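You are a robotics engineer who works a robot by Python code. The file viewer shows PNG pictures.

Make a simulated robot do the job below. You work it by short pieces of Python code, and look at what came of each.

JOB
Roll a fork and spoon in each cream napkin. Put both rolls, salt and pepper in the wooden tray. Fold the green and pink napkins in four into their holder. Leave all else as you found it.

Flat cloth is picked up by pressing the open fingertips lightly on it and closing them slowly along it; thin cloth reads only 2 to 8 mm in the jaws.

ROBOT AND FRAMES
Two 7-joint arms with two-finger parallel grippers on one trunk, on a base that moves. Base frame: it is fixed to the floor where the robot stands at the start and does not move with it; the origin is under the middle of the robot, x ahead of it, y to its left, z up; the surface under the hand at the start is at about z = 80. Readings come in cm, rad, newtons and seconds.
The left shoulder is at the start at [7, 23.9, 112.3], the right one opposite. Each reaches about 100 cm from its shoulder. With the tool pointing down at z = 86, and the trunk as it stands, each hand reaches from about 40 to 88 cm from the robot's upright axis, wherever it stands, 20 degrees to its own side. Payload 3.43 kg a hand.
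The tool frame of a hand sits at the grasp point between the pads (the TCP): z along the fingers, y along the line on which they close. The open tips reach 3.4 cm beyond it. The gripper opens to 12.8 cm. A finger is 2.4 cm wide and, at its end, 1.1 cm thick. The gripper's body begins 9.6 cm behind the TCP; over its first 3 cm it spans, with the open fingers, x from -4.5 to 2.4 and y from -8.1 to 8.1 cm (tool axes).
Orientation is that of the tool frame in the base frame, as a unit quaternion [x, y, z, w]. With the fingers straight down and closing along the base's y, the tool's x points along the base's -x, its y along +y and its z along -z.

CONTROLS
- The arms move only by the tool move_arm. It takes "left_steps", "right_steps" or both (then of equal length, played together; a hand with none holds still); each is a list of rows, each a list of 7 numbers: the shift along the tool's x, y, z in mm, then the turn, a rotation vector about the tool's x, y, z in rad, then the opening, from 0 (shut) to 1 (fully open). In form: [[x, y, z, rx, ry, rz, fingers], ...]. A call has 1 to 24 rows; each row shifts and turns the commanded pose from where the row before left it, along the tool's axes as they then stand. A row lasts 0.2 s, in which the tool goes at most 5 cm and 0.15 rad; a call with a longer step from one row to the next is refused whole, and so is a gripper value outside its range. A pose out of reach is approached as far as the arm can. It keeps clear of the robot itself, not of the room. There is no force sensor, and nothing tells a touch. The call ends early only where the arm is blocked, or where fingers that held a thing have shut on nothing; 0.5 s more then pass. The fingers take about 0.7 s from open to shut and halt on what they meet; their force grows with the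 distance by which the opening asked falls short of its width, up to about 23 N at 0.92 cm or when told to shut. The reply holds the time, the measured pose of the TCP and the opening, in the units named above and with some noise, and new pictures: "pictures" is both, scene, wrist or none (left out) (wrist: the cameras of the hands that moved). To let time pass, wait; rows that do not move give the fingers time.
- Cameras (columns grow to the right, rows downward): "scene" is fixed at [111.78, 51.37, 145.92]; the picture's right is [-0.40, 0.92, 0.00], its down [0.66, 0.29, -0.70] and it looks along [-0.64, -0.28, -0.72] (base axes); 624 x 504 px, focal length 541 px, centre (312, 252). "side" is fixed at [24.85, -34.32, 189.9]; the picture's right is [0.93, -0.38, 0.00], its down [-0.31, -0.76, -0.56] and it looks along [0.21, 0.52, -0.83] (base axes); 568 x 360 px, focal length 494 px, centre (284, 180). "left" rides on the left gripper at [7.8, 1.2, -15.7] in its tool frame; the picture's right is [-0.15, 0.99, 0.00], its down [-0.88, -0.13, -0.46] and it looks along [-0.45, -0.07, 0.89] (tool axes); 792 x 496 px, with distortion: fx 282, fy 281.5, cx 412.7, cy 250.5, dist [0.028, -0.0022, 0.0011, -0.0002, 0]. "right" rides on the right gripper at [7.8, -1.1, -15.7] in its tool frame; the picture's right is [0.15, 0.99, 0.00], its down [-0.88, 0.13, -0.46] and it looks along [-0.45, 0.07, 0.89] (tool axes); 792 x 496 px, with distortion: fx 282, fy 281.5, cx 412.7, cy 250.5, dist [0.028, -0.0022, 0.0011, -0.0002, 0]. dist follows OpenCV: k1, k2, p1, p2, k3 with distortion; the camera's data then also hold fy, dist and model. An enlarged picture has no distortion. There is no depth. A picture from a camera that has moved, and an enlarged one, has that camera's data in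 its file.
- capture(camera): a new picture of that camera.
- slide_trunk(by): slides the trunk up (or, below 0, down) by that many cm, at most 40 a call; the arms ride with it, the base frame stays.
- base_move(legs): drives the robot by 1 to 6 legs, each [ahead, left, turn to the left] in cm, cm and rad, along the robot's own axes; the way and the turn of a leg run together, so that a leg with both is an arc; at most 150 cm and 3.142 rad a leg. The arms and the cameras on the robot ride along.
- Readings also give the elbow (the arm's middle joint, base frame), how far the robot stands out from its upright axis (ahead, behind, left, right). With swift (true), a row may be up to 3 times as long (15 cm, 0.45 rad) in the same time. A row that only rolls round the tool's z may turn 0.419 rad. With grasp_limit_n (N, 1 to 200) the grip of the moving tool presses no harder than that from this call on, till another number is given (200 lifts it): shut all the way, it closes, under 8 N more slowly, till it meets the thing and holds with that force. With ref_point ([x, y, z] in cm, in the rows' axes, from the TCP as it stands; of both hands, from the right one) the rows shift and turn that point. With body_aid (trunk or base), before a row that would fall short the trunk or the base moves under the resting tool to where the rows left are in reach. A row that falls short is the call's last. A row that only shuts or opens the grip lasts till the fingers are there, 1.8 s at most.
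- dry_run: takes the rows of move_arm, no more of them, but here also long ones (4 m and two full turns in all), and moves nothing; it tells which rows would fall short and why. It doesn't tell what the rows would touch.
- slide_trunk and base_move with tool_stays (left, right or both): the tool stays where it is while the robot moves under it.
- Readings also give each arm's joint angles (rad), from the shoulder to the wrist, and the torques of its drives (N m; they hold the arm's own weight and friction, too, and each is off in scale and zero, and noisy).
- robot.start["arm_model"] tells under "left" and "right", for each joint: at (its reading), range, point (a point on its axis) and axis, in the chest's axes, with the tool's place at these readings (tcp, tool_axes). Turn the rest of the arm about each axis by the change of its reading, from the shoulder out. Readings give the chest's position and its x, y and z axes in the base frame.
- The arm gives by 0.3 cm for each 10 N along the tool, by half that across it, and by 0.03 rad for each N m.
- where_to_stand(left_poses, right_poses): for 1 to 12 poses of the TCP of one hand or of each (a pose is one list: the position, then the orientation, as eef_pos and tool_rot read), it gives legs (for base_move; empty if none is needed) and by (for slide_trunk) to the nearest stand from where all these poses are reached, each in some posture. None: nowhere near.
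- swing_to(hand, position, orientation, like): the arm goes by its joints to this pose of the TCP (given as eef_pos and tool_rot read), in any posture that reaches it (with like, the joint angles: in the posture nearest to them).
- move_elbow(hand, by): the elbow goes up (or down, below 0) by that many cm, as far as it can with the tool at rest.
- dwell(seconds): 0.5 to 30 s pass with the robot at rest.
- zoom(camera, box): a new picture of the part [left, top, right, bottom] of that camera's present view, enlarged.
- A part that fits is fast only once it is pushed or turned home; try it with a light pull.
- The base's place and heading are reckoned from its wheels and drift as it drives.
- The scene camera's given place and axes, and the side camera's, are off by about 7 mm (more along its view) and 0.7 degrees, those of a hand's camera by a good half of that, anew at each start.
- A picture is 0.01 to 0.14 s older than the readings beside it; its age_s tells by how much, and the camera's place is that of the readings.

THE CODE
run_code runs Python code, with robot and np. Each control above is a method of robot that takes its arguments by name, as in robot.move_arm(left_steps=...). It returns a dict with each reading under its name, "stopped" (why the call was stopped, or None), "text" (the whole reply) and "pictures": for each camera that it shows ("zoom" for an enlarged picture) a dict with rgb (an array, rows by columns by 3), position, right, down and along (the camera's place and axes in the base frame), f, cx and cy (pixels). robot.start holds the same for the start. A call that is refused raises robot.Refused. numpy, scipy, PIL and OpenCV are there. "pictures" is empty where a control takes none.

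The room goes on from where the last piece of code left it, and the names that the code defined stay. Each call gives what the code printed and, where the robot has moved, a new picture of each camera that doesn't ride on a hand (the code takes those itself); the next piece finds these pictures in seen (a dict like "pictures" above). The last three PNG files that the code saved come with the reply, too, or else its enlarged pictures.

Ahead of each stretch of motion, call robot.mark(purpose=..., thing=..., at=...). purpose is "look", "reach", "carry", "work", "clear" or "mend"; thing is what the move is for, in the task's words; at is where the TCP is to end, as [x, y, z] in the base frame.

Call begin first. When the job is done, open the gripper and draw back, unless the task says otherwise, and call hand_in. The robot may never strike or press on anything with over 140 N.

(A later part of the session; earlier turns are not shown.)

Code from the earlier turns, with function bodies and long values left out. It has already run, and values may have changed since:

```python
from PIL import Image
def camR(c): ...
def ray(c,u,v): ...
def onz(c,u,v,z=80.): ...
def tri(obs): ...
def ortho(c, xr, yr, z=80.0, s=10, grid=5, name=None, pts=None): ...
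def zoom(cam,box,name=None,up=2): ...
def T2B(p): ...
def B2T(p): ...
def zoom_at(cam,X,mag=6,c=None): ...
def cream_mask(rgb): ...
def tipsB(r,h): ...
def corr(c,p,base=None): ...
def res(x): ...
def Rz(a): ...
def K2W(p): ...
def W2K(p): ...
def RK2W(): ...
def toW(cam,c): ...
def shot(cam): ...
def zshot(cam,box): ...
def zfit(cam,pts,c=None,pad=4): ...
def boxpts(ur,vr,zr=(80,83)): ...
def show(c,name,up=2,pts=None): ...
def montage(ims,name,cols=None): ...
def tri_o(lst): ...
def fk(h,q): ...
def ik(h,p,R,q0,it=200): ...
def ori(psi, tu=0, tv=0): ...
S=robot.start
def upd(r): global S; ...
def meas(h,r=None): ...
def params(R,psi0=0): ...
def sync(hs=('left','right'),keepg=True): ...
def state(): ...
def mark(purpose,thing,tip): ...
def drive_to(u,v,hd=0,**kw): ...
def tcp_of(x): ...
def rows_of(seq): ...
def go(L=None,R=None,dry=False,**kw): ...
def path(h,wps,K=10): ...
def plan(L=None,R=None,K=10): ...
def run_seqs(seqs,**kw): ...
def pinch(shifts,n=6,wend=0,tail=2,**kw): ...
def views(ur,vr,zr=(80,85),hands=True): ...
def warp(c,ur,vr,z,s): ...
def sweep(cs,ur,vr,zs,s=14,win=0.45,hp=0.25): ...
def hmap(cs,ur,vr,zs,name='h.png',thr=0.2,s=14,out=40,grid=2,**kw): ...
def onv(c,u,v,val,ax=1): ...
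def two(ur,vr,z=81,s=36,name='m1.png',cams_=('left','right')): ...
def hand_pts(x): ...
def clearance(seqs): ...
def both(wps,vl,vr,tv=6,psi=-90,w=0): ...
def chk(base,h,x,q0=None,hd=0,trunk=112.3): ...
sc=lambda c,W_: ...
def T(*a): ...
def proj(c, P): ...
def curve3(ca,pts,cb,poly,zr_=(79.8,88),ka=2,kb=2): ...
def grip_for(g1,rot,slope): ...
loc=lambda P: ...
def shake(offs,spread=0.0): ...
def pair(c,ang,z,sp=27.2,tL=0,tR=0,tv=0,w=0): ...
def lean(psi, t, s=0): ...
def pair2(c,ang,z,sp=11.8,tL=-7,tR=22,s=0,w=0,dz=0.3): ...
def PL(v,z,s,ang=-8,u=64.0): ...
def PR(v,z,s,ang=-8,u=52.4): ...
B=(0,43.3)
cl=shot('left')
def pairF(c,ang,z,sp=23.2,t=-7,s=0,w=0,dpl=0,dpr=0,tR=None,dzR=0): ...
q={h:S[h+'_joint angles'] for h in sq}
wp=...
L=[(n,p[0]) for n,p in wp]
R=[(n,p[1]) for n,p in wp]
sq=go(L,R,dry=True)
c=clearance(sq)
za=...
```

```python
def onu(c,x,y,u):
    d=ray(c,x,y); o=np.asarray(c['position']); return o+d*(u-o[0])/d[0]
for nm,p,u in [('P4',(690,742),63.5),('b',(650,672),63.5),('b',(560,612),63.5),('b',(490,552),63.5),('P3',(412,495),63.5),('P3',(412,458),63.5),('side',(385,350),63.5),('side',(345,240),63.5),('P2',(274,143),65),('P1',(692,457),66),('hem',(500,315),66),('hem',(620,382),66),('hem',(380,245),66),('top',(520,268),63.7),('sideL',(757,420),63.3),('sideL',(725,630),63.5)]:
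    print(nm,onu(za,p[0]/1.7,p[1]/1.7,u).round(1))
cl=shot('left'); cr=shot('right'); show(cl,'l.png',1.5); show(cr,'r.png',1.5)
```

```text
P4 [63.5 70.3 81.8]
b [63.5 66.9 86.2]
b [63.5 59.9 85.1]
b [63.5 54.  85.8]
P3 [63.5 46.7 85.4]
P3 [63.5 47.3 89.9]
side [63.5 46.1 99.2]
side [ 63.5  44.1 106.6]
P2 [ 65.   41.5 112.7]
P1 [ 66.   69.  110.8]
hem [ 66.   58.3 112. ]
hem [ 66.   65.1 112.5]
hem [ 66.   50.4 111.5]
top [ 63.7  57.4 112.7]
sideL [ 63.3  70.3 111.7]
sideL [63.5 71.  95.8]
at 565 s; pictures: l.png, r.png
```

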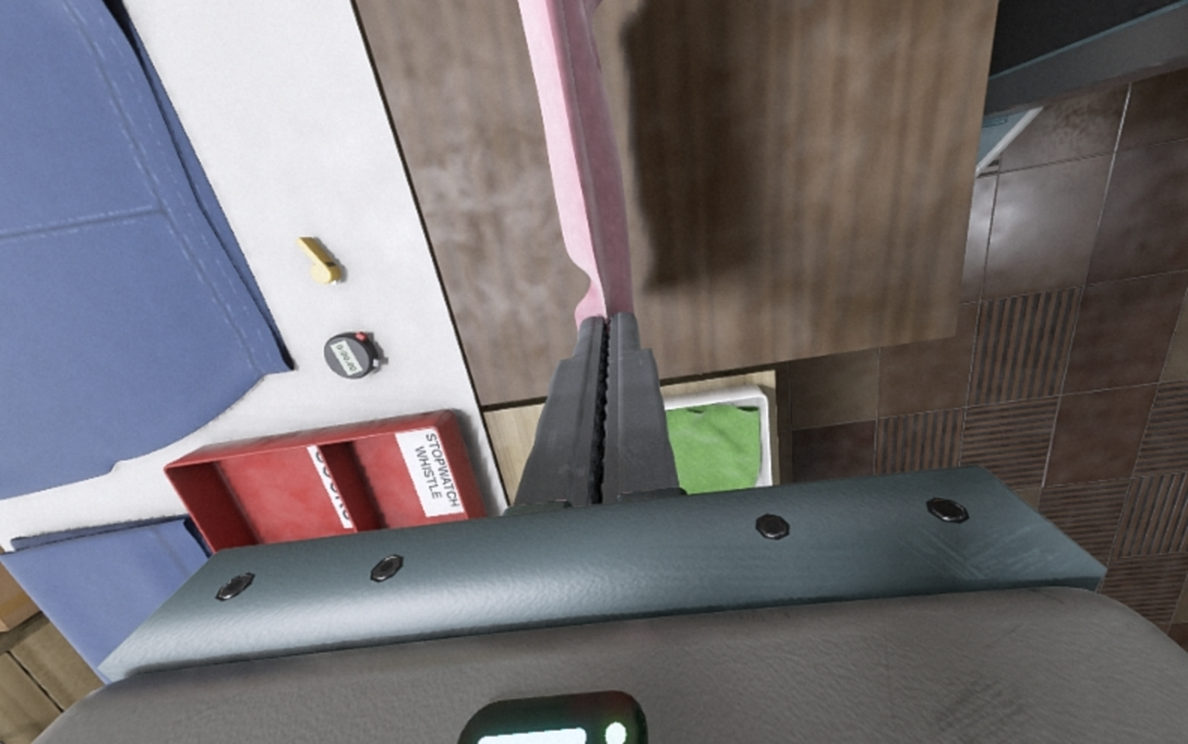

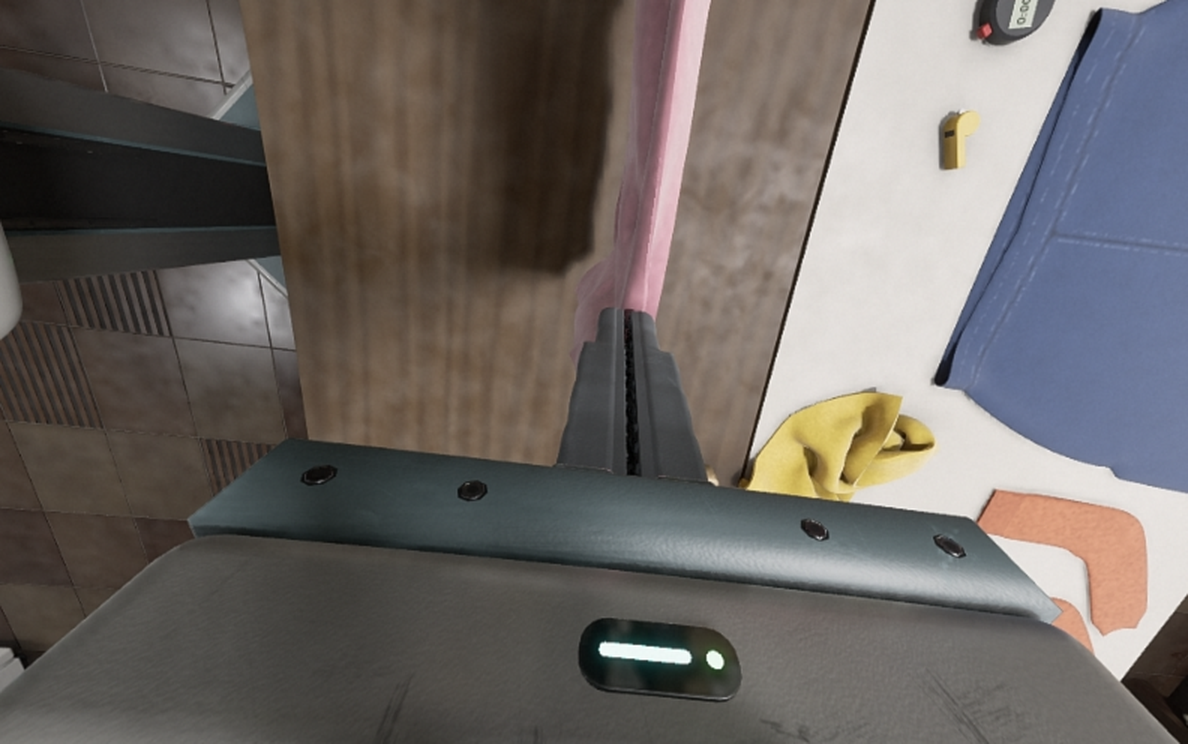

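```python
zc=zfit('scene',boxpts((60,66),(38,52),(82,115))); show(zc,'a.png',1.7)
zr=zshot('right',[330,100,520,280]); show(zr,'r.png',1.3)
a=ortho(cl,(35,77),(30,80),80.0,11,5); b=ortho(cr,(35,77),(30,80),80.0,11,5)
I=Image.new('RGB',(a.width*2,a.height)); I.paste(a,(0,0)); I.paste(b,(a.width,0)); I.save('o.png')
```

```text
at 565 s; pictures: a.png, r.png, o.png
```

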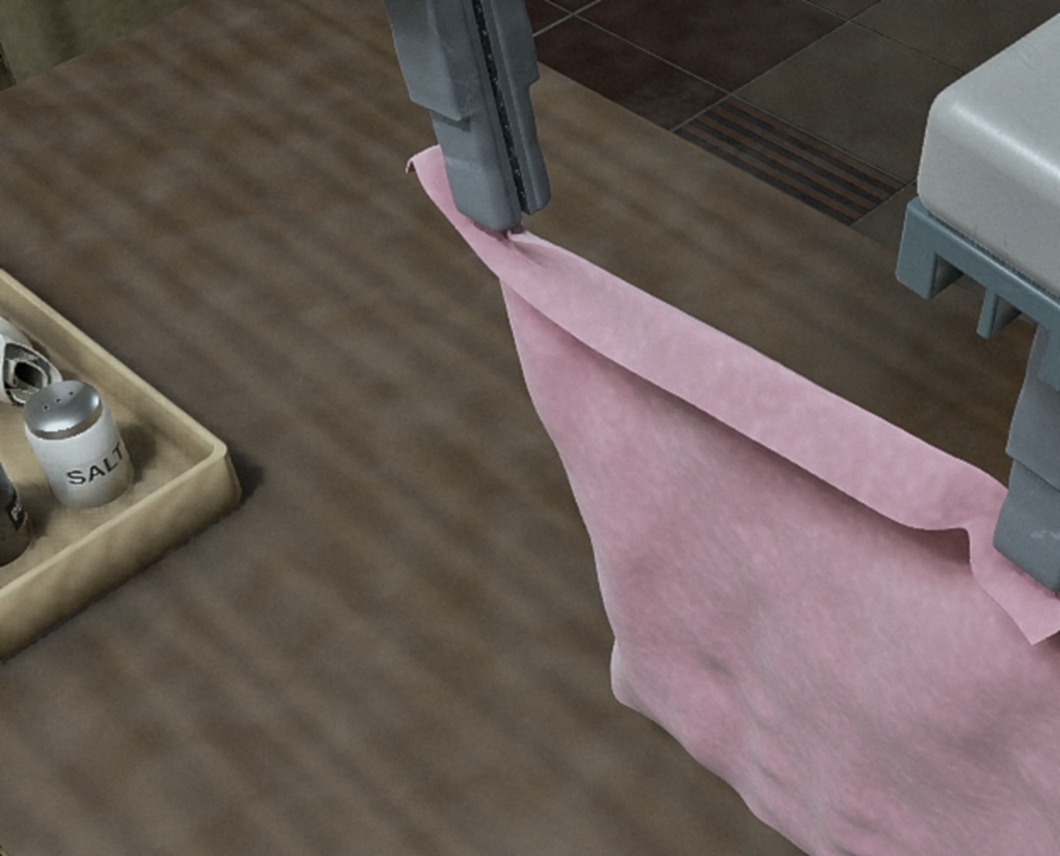

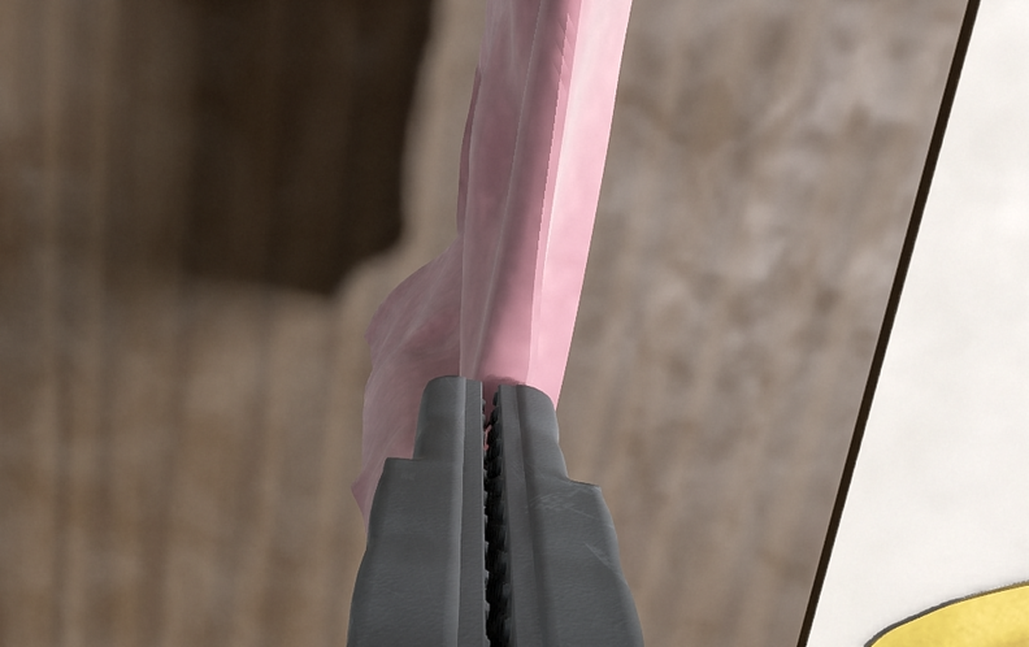

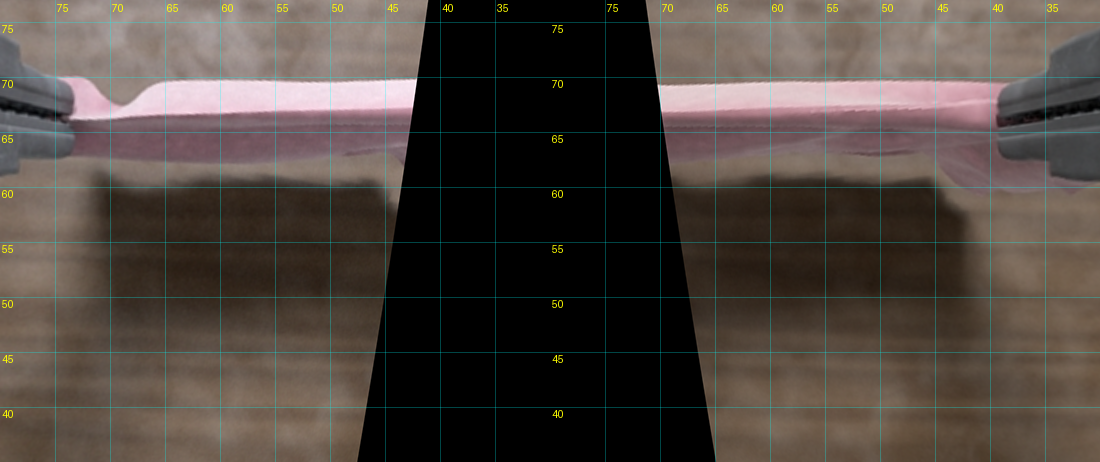

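```python
def PF(u,z,s=0,v=56,sp=23,ang=90,w=0,t=-7): return pairF((u,v),ang,z,sp,t=t,s=s,w=w)
wp=[(5,PF(68.5,108.5)),(2,PF(66.5,106)),(2,PF(62,103.8)),(3,PF(56,100)),(3,PF(50.5,95)),(3,PF(47,91.5))]
L=[(n,p[0]) for n,p in wp]; R=[(n,p[1]) for n,p in wp]
sq=go(L,R,dry=True); c=clearance(sq); print(c)
q={h:S[h+'_joint angles'] for h in sq}
for i in range(0,len(sq['left']),3):
    for h in sq: q[h]=chk(B,h,np.round(sq[h][i],0),q[h])
```

```text
left rows 18 max step 26.7 0.0
right rows 18 max step 26.7 0.0
every row is in reach
[6. 6. 6. 6. 6. 6. 6. 6. 6. 6. 6. 6. 6. 6. 6. 6. 6. 6. 6.]
(0, 43.3) left [ 64.  68. 112.  90.  -0.  -7.   0.] [ 2.31  0.6  -2.14  1.4   2.27 -1.52  2.2 ] err 0.0 0.0 elbow [ 35.  89. 136.]
(0, 43.3) right [ 64.  44. 112. -90.  -0.   7.   0.] [ 1.98  0.2  -1.53  1.23 -1.16  1.71 -0.49] err 0.0 0.0 elbow [ 46.  14. 130.]
(0, 43.3) left [ 68.  68. 110.  90.  -0.  -7.   0.] [ 2.23  0.54 -2.14  1.26  2.26 -1.52  2.13] err 0.0 0.0 elbow [ 38.  87. 135.]
(0, 43.3) right [ 68.  44. 110. -90.  -0.   7.   0.] [ 1.94  0.15 -1.56  1.07 -1.2   1.71 -0.6 ] err 0.0 0.0 elbow [ 46.  16. 128.]
(0, 43.3) left [ 68.  68. 107.  90.  -0.  -7.   0.] [ 2.2   0.56 -2.15  1.31  2.24 -1.46  2.14] err 0.0 0.0 elbow [ 38.  87. 133.]
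(0, 43.3) right [ 68.  44. 107. -90.  -0.   7.   0.] [ 1.9   0.17 -1.57  1.13 -1.23  1.66 -0.57] err 0.0 0.0 elbow [ 47.  15. 126.]
(0, 43.3) left [ 62.  68. 104.  90.  -0.  -7.   0.] [ 2.26  0.67 -2.18  1.6   2.19 -1.36  2.28] err 0.0 0.0 elbow [ 35.  92. 134.]
(0, 43.3) right [ 62.  44. 104. -90.  -0.   7.   0.] [ 1.89  0.27 -1.57  1.45 -1.23  1.58 -0.37] err 0.0 0.0 elbow [ 47.  11. 126.]
(0, 43.3) left [ 56.  68. 100.  90.  -0.  -7.   0.] [ 2.3   0.77 -2.23  1.87  2.12 -1.25  2.42] err 0.0 0.0 elbow [ 32.  95. 133.]
(0, 43.3) right [ 56.  44. 100. -90.  -0.   7.   0.] [ 1.87  0.33 -1.59  1.71 -1.26  1.49 -0.19] err 0.0 0.0 elbow [ 46.   8. 125.]
(0, 43.3) left [50. 68. 95. 90. -0. -7.  0.] [ 2.31  0.84 -2.29  2.1   2.   -1.14  2.57] err 0.0 0.0 elbow [ 30.  97. 132.]
(0, 43.3) right [ 50.  44.  95. -90.  -0.   7.   0.] [ 1.83  0.36 -1.63  1.94 -1.33  1.4  -0.  ] err 0.0 0.0 elbow [ 46.   7. 123.]
(0, 43.3) left [47. 68. 92. 90. -0. -7.  0.] [ 2.3   0.87 -2.33  2.22  1.92 -1.08  2.66] err 0.0 0.0 elbow [ 30.  98. 131.]
(0, 43.3) right [ 47.  44.  92. -90.  -0.   7.   0.] [ 1.8   0.36 -1.66  2.05 -1.39  1.35  0.1 ] err 0.0 0.0 elbow [ 47.   7. 122.]
at 565 s; pictures: scene, side
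```

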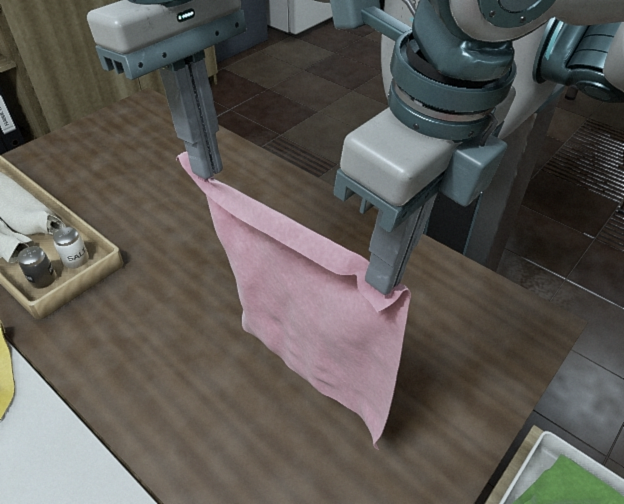

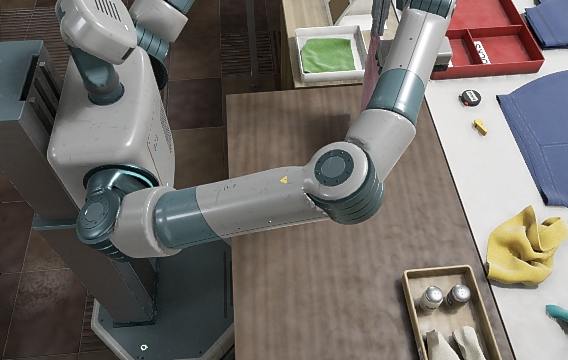

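```python
wp=[(4,PF(68.5,111)),(2,PF(68,108.2)),(2,PF(65.5,105.8)),(2,PF(61.5,103.4)),(3,PF(56,99.8)),(3,PF(50.5,95)),(3,PF(47,91.5))]
L=[(n,p[0]) for n,p in wp]; R=[(n,p[1]) for n,p in wp]
mark('work','pink napkin',(47,56,91.5))
go(L,R)
za=zfit('scene',boxpts((44,72),(38,74),(80,93))); show(za,'a.png',1.7)
zb=zfit('side',boxpts((44,72),(38,74),(80,93))); 
a=ortho(za,(42,75),(35,77),80.1,14,5); b=ortho(zb,(42,75),(35,77),80.1,14,5)
I=Image.new('RGB',(a.width*2,a.height)); I.paste(a,(0,0)); I.paste(b,(a.width,0)); I.save('o.png')
```

```text
left tip [47.06 67.74 91.5 ] ori [90.1  0.  -7.1] w 0.19 | err [ 0.06  0.24 -0.  ] q [ 2.25  0.89 -2.24  2.24  1.88 -1.13  2.71]
right tip [46.98 44.77 91.41] ori [-90.2   0.3   6.9] w 0.18 | err [-0.02  0.27 -0.09] q [ 1.81  0.35 -1.67  2.07 -1.4   1.33  0.13]
base [-0.  43.3] 0.08 t 568.8
at 569 s; pictures: scene, side, a.png, o.png
```

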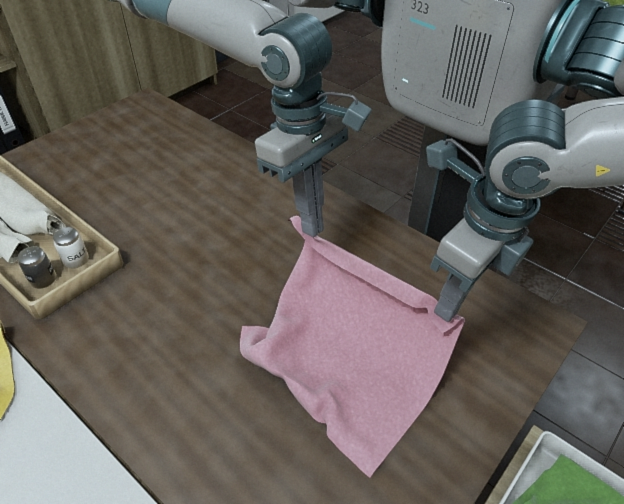

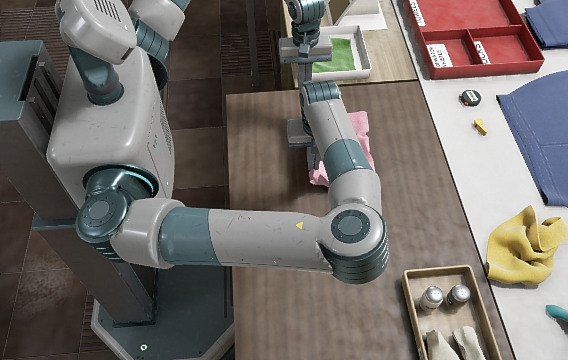

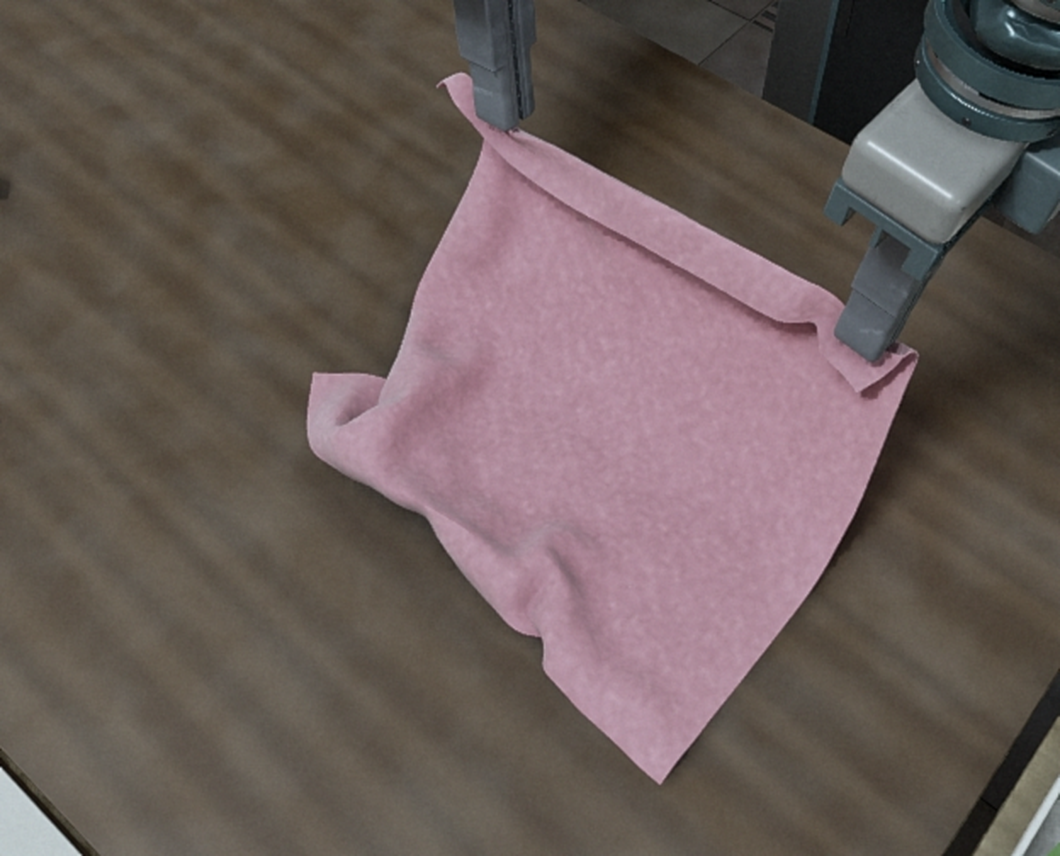

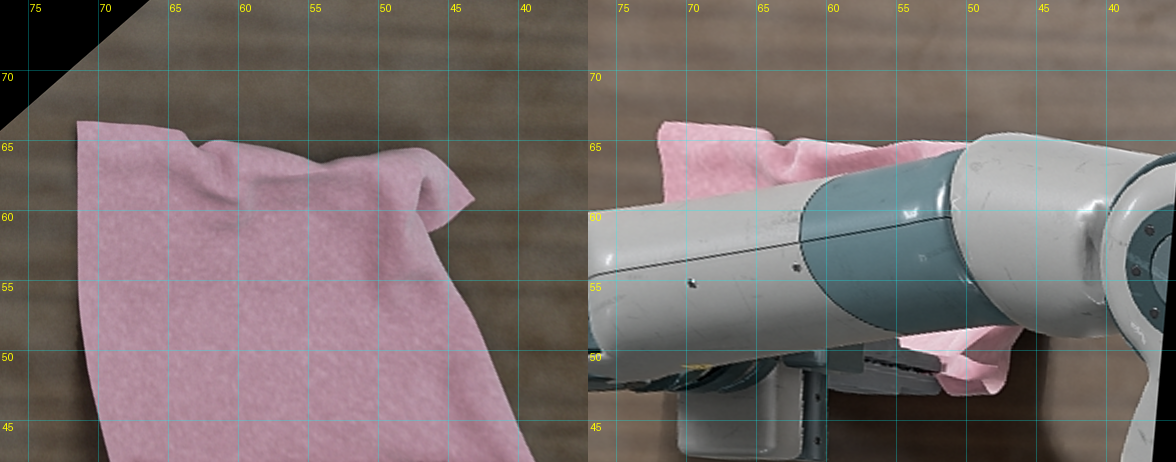

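```python
cl=shot('left'); cr=shot('right'); show(cl,'l.png',1.6); show(cr,'r.png',1.6)
zc=zfit('scene',boxpts((50,68),(40,58),(80,85))); show(zc,'a.png',1.7)
```

```text
at 569 s; pictures: l.png, r.png, a.png
```

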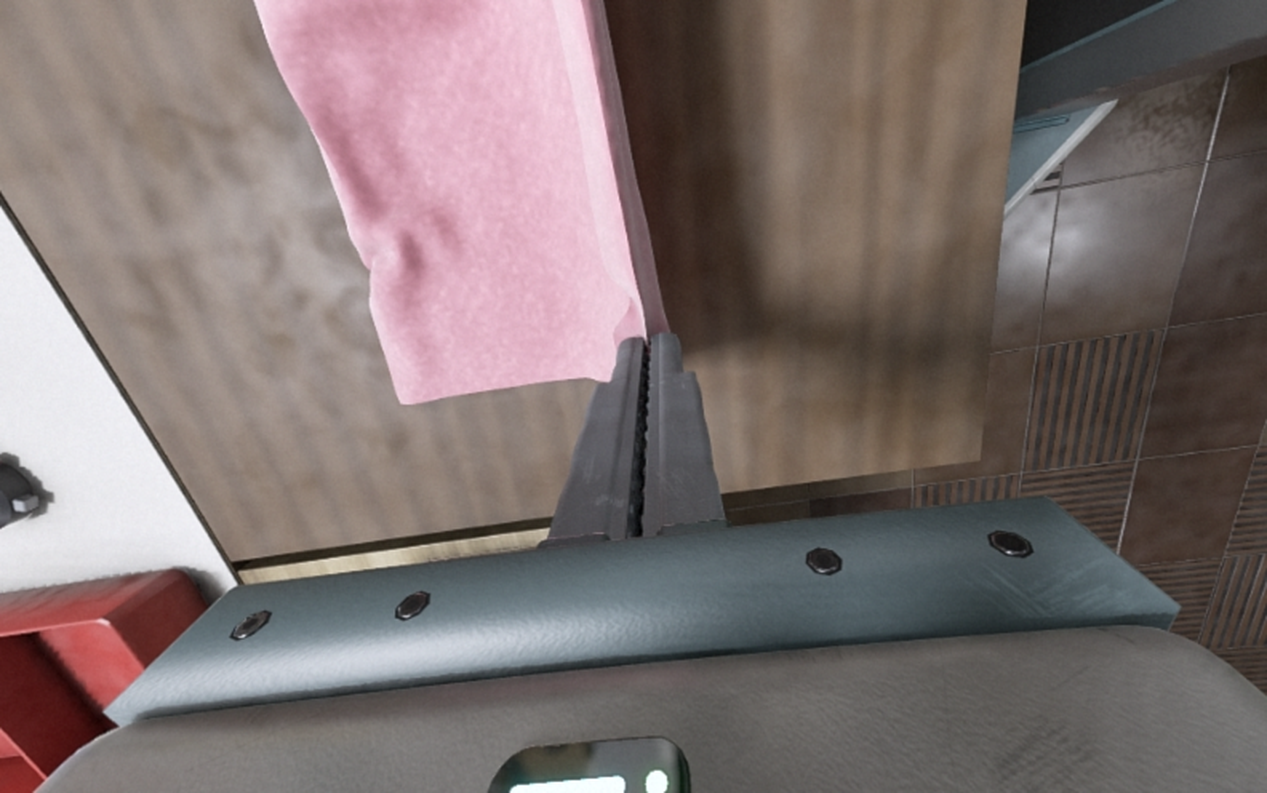

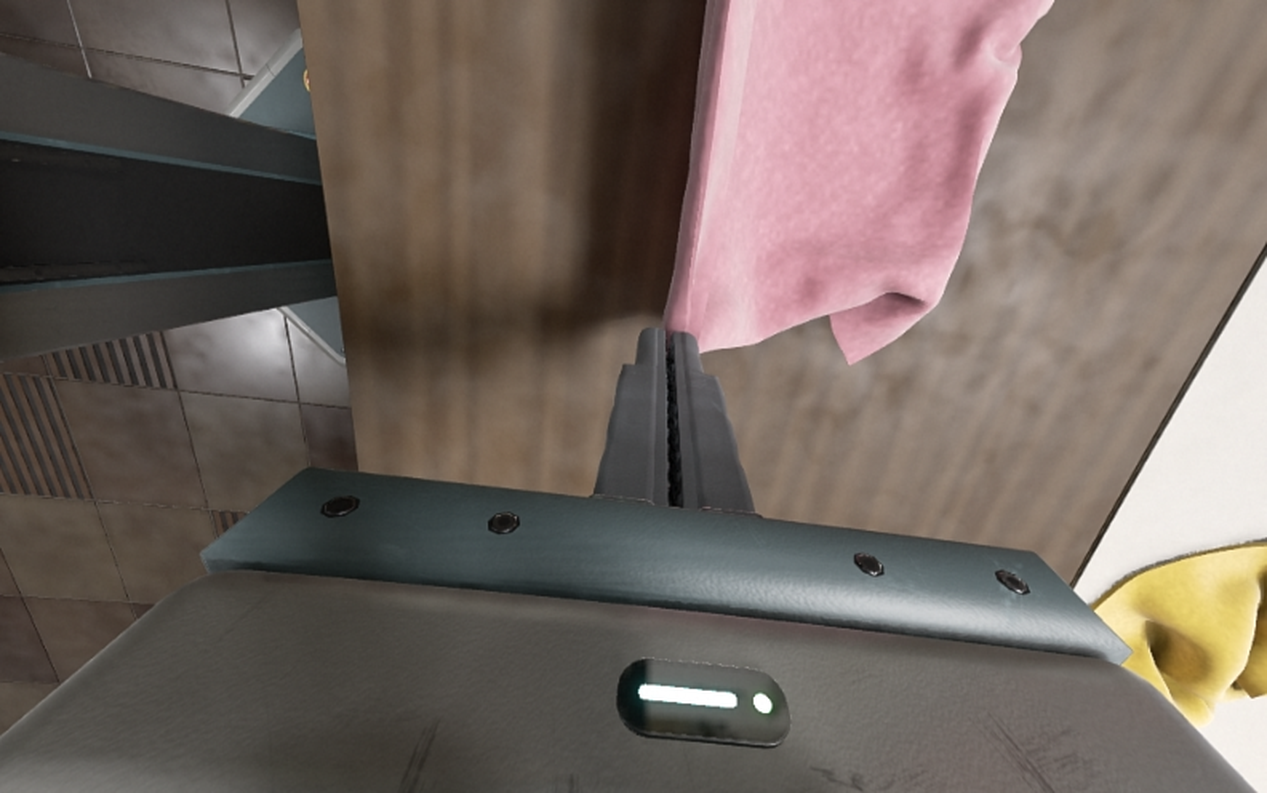

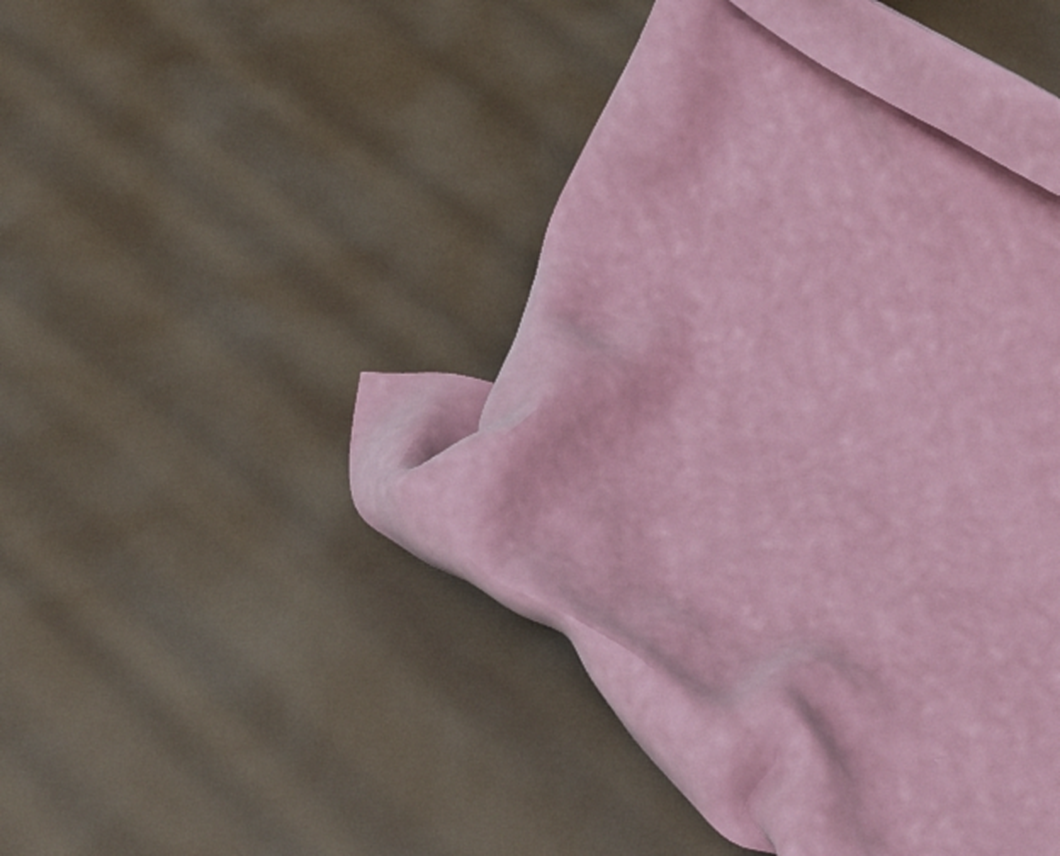

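```python
zd=zshot('side',[290,140,400,210]); show(zd,'b.png',1.8)
zr=zshot('right',[400,110,640,260]); show(zr,'r.png',1.5)
print(T((zc,361/1.7*2,372/1.7*2),(cr,850/1.6*2,364/1.6*2)))
print(T((zc,481/1.7*2,430/1.7*2),(cr,885/1.6*2,294/1.6*2)))
print(T((zc,410/1.7*2,468/1.7*2),(cr,925/1.6*2,303/1.6*2)))
```

```text
(array([60.75, 42.95, 79.99]), array([0.07, 0.07]))
(array([60.71, 48.18, 81.78]), array([0.1, 0.1]))
(array([63.2 , 47.92, 82.24]), array([0., 0.]))
at 569 s; pictures: b.png, r.png
```

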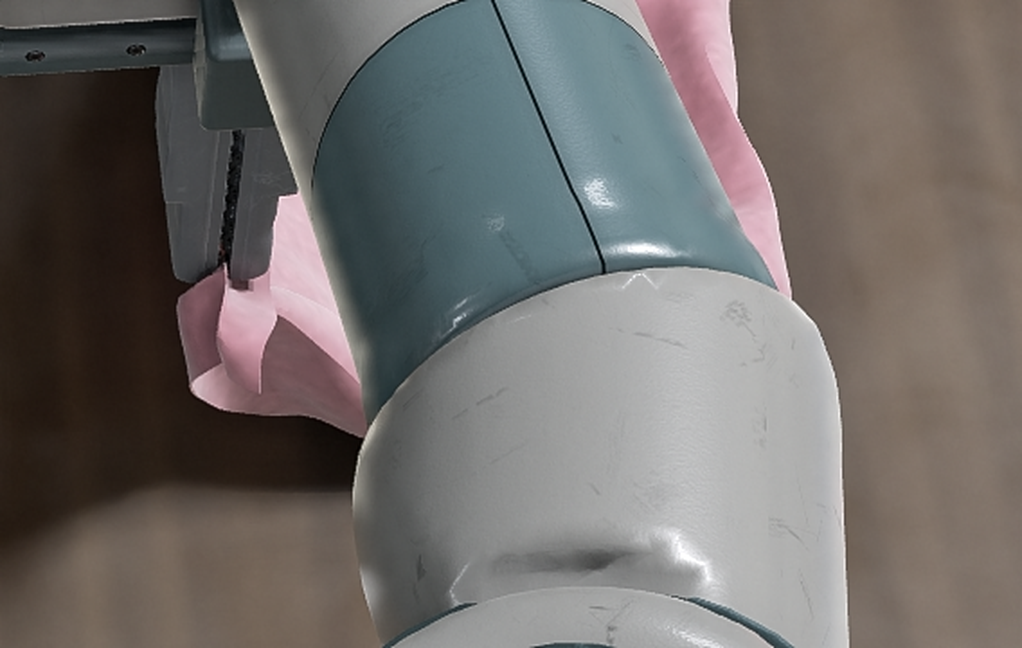

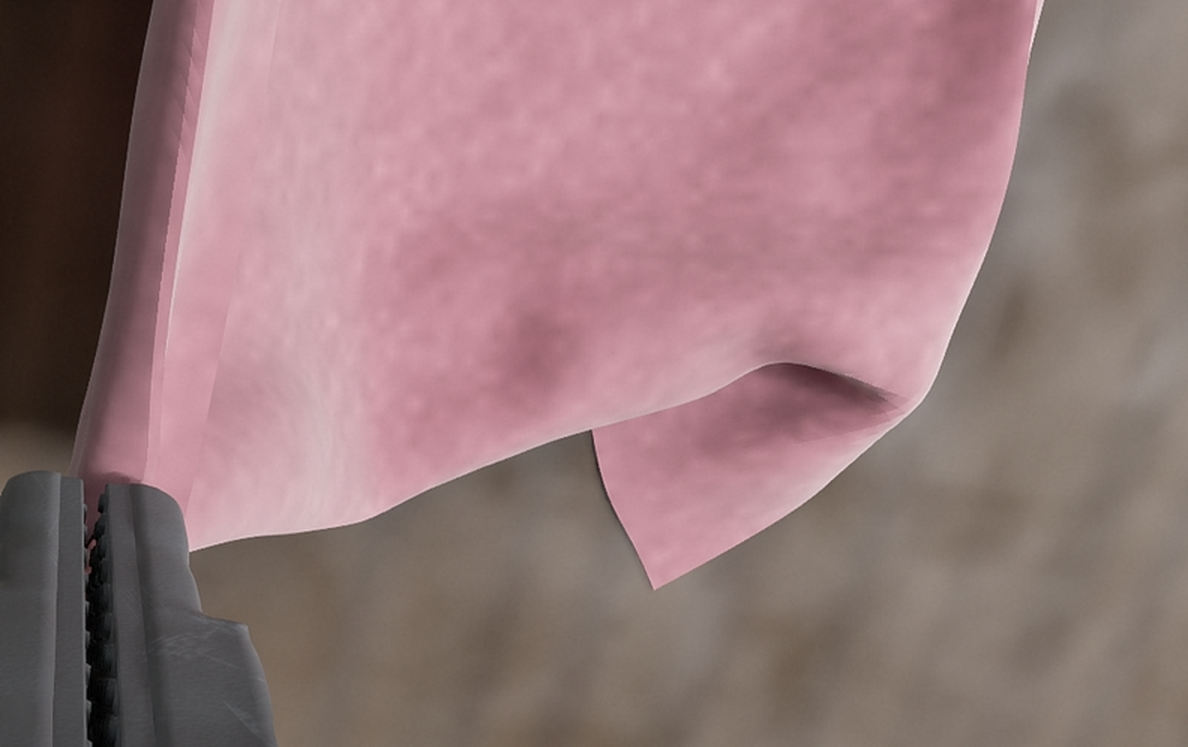

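```python
def PG(u,v,z,s=0,dpr=30,tR=8,t=-9,sp=23,ang=90,w=0): return pairF((u,v),ang,z,sp,t=t,s=s,w=w,dpr=dpr,tR=tR)
wp=[(4,PG(55,55,101,dpr=12,tR=-2)),(4,PG(64,51,109,dpr=24,tR=4)),(4,PG(68.5,48,111.5))]
L=[(n,p[0]) for n,p in wp]; R=[(n,p[1]) for n,p in wp]
sq=go(L,R,dry=True); c=clearance(sq); print(c)
q={h:S[h+'_joint angles'] for h in sq}
for i in range(0,len(sq['left']),4):
    for h in sq: q[h]=chk(B,h,np.round(sq[h][i],0),q[h])
```

```text
left rows 12 max step 35.7 0.013
right rows 12 max step 35.2 0.064
every row is in reach
[6.  5.8 5.5 5.2 4.7 4.2 3.7 3.2 2.9 2.6 2.3 2.2 2.2]
(0, 43.3) left [47. 68. 92. 90. -0. -7.  0.] [ 2.24  0.9  -2.25  2.22  1.89 -1.14  2.68] err 0.0 0.0 elbow [ 30.  99. 129.]
(0, 43.3) right [ 47.  44.  92. -90.  -0.   7.   0.] [ 1.81  0.36 -1.67  2.05 -1.38  1.34  0.1 ] err 0.0 0.0 elbow [ 47.   7. 122.]
(0, 43.3) left [ 55.  66. 101.  90.  -0.  -9.   0.] [ 2.27  0.78 -2.14  1.89  2.12 -1.27  2.48] err 0.0 0.0 elbow [ 32.  95. 132.]
(0, 43.3) right [ 55.  44. 101. -78.  -0.   2.   0.] [ 1.91  0.28 -1.61  1.69 -1.23  1.56 -0.37] err 0.0 0.0 elbow [ 46.  10. 126.]
(0, 43.3) left [ 64.  63. 109.  90.  -0.  -9.   0.] [ 2.24  0.57 -2.07  1.46  2.25 -1.44  2.3 ] err 0.0 0.0 elbow [ 37.  88. 135.]
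(0, 43.3) right [ 64.  40. 109. -66.   2.  -4.   0.] [ 1.98  0.21 -1.6   1.3  -1.26  1.78 -0.88] err 0.0 0.0 elbow [ 46.  13. 129.]
(0, 43.3) left [ 68.  59. 112.  90.  -0.  -9.   0.] [ 2.21  0.42 -2.04  1.22  2.29 -1.52  2.24] err 0.0 0.0 elbow [ 40.  82. 135.]
(0, 43.3) right [ 68.  36. 112. -60.   4.  -7.   0.] [ 2.01  0.2  -1.62  1.15 -1.32  1.84 -1.15] err 0.0 0.0 elbow [ 45.  14. 130.]
at 569 s; pictures: scene, side
```

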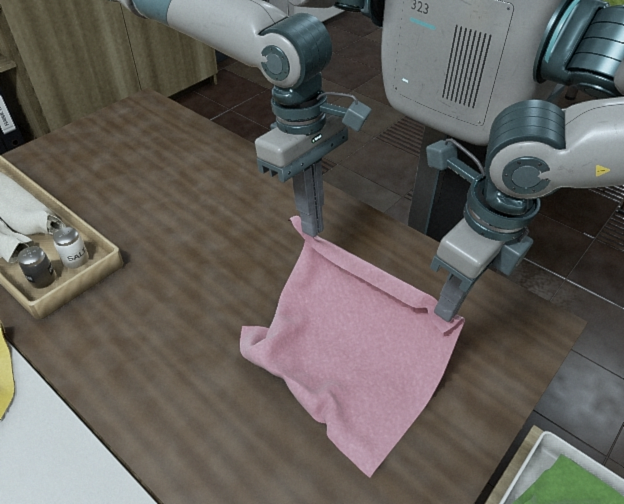

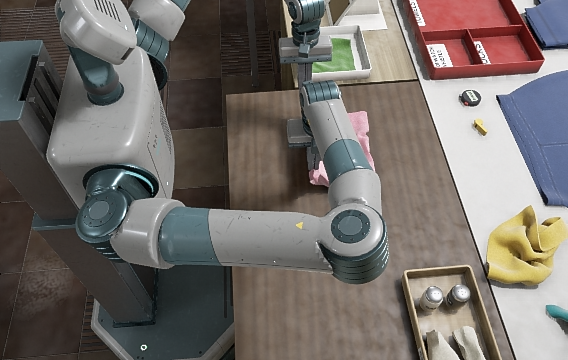

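```python
def PG(u,v,z,s=0,dpr=35,tR=5,t=-10,sp=23,ang=90,w=0): return pairF((u,v),ang,z,sp,t=t,s=s,w=w,dpr=dpr,tR=tR)
wp=[(4,PG(55,55.5,101,dpr=14,tR=-3)),(4,PG(64,52.5,109,dpr=27,tR=2)),(4,PG(68.5,49,112))]
L=[(n,p[0]) for n,p in wp]; R=[(n,p[1]) for n,p in wp]
sq=go(L,R,dry=True); c=clearance(sq); print(c)
if c.min()>2.6:
    mark('mend','pink napkin',(68.5,49,112))
    go(L,R)
    za=zfit('scene',boxpts((62,74),(31,67),(80,116))); show(za,'a.png',1.7)
    cl=shot('left'); cr=shot('right'); show(cr,'r.png',1.6)
    a=ortho(cl,(40,82),(23,73),80.0,11,5); b=ortho(cr,(40,82),(23,73),80.0,11,5)
    I=Image.new('RGB',(a.width*2,a.height)); I.paste(a,(0,0)); I.paste(b,(a.width,0)); I.save('o.png')
```

```text
left rows 12 max step 34.6 0.019
right rows 12 max step 34.3 0.065
every row is in reach
[6.  5.9 5.8 5.7 5.4 5.  4.6 4.2 4.  3.8 3.8 3.8 4. ]
left tip [ 68.56  60.72 111.98] ori [ 90.   -0.2 -10.1] w 0.19 | err [ 0.06  0.22 -0.02] q [ 2.21  0.46 -2.03  1.23  2.29 -1.53  2.23]
right tip [ 68.42  37.75 111.94] ori [-55.2   3.   -4.3] w 0.18 | err [-0.08  0.25 -0.06] q [ 2.04  0.2  -1.65  1.15 -1.25  1.8  -1.22]
base [-0.  43.3] 0.08 t 572.1
at 574 s; pictures: scene, side, a.png, r.png, o.png
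```

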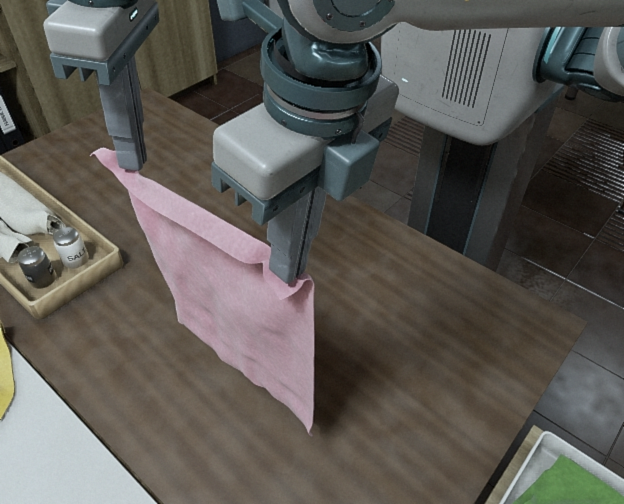

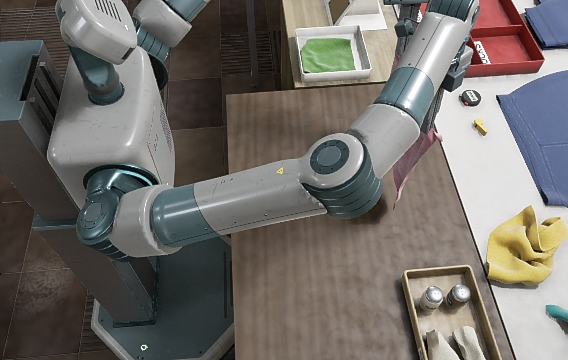

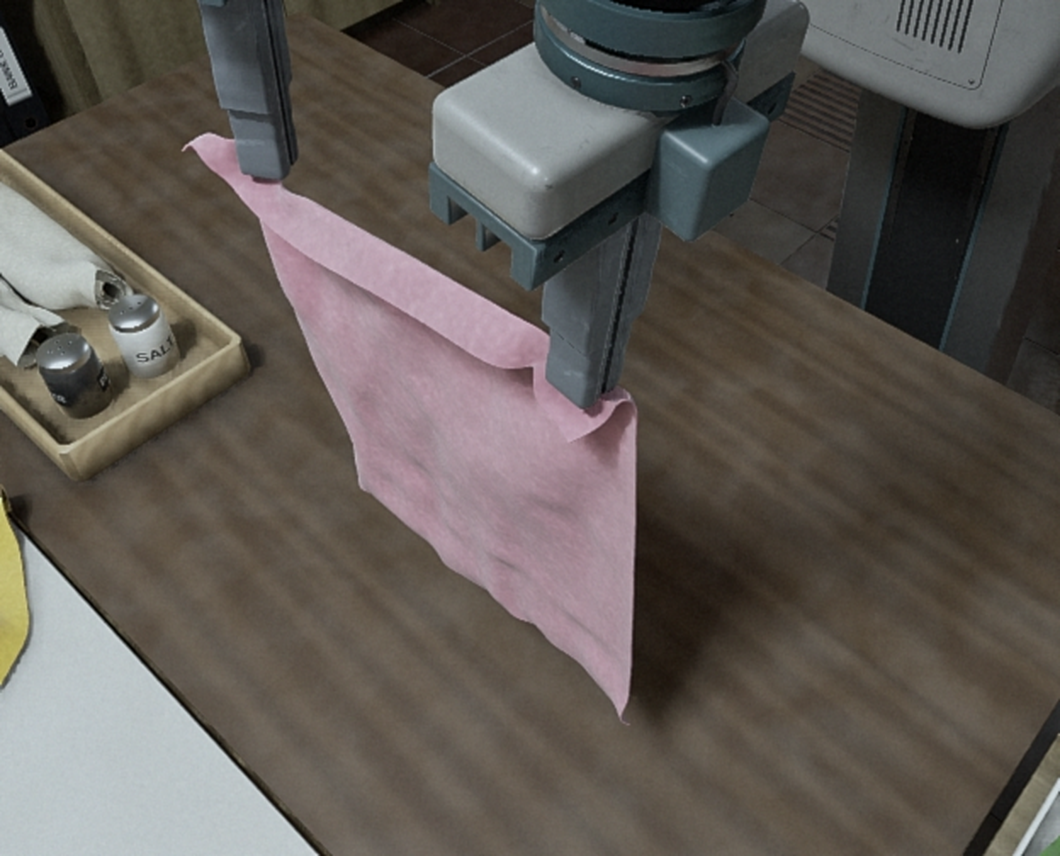

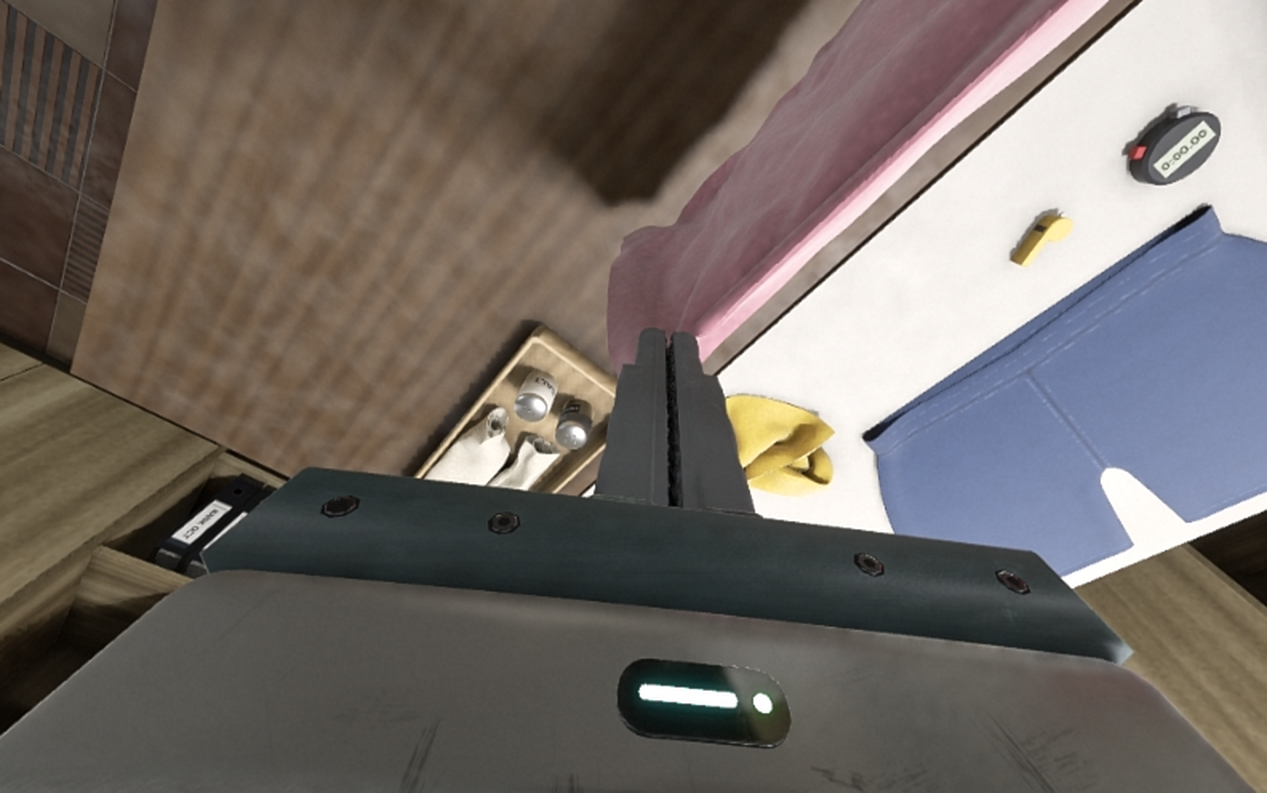

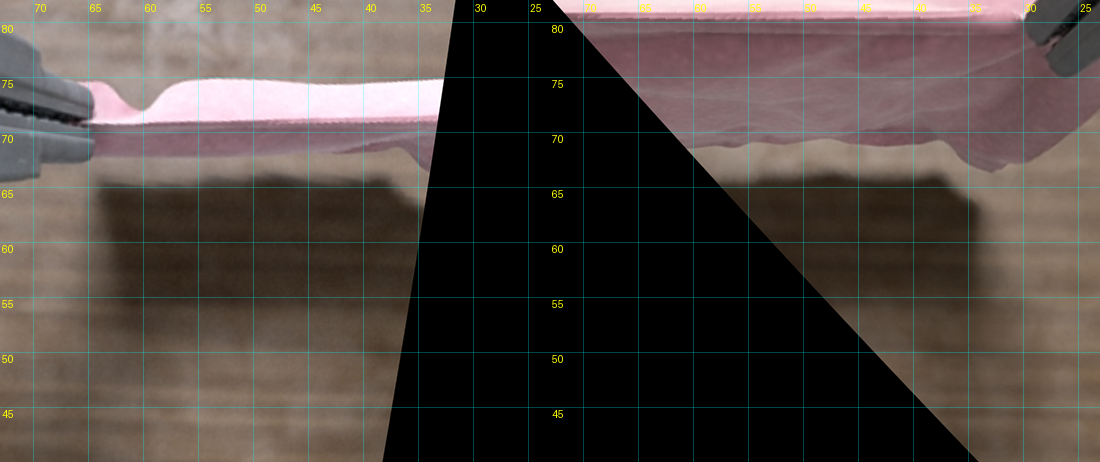

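```python
zd=zshot('side',[370,150,440,215]); show(zd,'b.png',1.2)
zr=zshot('right',[350,110,460,200]); show(zr,'r.png',1.2)
wp=[(3,PG(68.5,49.5,108.2)),(2,PG(67.3,53,106.5)),(2,PG(64,56.3,105.3)),(2,PG(58.5,58,103.6)),(2,PG(52.5,58,100.3,dpr=25,tR=2)),(3,PG(46.5,58,95.6,dpr=12,tR=-2,t=-9)),(3,PG(43,58,91.5,dpr=5,tR=-4,t=-8))]
L=[(n,p[0]) for n,p in wp]; R=[(n,p[1]) for n,p in wp]
sq=go(L,R,dry=True); c=clearance(sq); print(c)
q={h:S[h+'_joint angles'] for h in sq}
for i in list(range(0,len(sq['left']),4))+[-1]:
    for h in sq: q[h]=chk(B,h,np.round(sq[h][i],0),q[h])
```

```text
left rows 17 max step 34.6 0.007
right rows 17 max step 34.2 0.112
every row is in reach
[4.  4.  4.  4.  4.  4.  4.  4.  4.  4.  3.8 3.9 4.2 4.5 4.7 4.9 5.1 5.2]
(0, 43.3) left [ 68.  60. 112.  90.  -0. -10.   0.] [ 2.2   0.45 -2.03  1.23  2.29 -1.52  2.23] err 0.0 0.0 elbow [ 40.  83. 135.]
(0, 43.3) right [ 68.  37. 112. -55.   3.  -4.   0.] [ 2.02  0.2  -1.65  1.13 -1.25  1.8  -1.25] err 0.0 0.0 elbow [ 45.  14. 131.]
(0, 43.3) left [ 68.  62. 107.  90.  -0. -10.   0.] [ 2.16  0.51 -2.06  1.32  2.24 -1.44  2.23] err 0.0 0.0 elbow [ 40.  86. 133.]
(0, 43.3) right [ 68.  39. 107. -55.   3.  -4.   0.] [ 1.97  0.19 -1.67  1.2  -1.28  1.73 -1.18] err 0.0 0.0 elbow [ 46.  14. 129.]
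(0, 43.3) left [ 61.  69. 105.  90.  -0. -10.   0.] [ 2.25  0.74 -2.11  1.62  2.18 -1.39  2.28] err 0.0 0.0 elbow [ 34.  94. 132.]
(0, 43.3) right [ 61.  46. 105. -55.   3.  -4.   0.] [ 1.97  0.13 -1.65  1.39 -1.24  1.67 -0.93] err 0.0 0.0 elbow [ 46.  17. 129.]
(0, 43.3) left [ 50.  70.  99.  90.  -0. -10.   0.] [ 2.32  0.94 -2.18  2.06  2.06 -1.27  2.5 ] err 0.0 0.0 elbow [ 28. 100. 130.]
(0, 43.3) right [ 50.  46.  99. -70.   0.  -1.   0.] [ 1.95  0.22 -1.67  1.81 -1.21  1.5  -0.36] err 0.0 0.0 elbow [ 46.  13. 128.]
(0, 43.3) left [44. 70. 93. 90. -0. -8.  0.] [ 2.31  1.   -2.26  2.29  1.9  -1.18  2.67] err 0.0 0.0 elbow [ 27. 102. 128.]
(0, 43.3) right [ 44.  46.  93. -83.  -0.   3.   0.] [ 1.91  0.25 -1.73  2.06 -1.31  1.31  0.06] err 0.0 0.0 elbow [ 47.  11. 126.]
(0, 43.3) left [43. 70. 92. 90. -0. -8.  0.] [ 2.3   1.02 -2.27  2.33  1.87 -1.16  2.7 ] err 0.0 0.0 elbow [ 26. 102. 127.]
(0, 43.3) right [ 43.  46.  92. -85.  -0.   4.   0.] [ 1.9   0.26 -1.74  2.1  -1.34  1.28  0.13] err 0.0 0.0 elbow [ 47.  11. 126.]
at 574 s; pictures: scene, side, b.png, r.png
```

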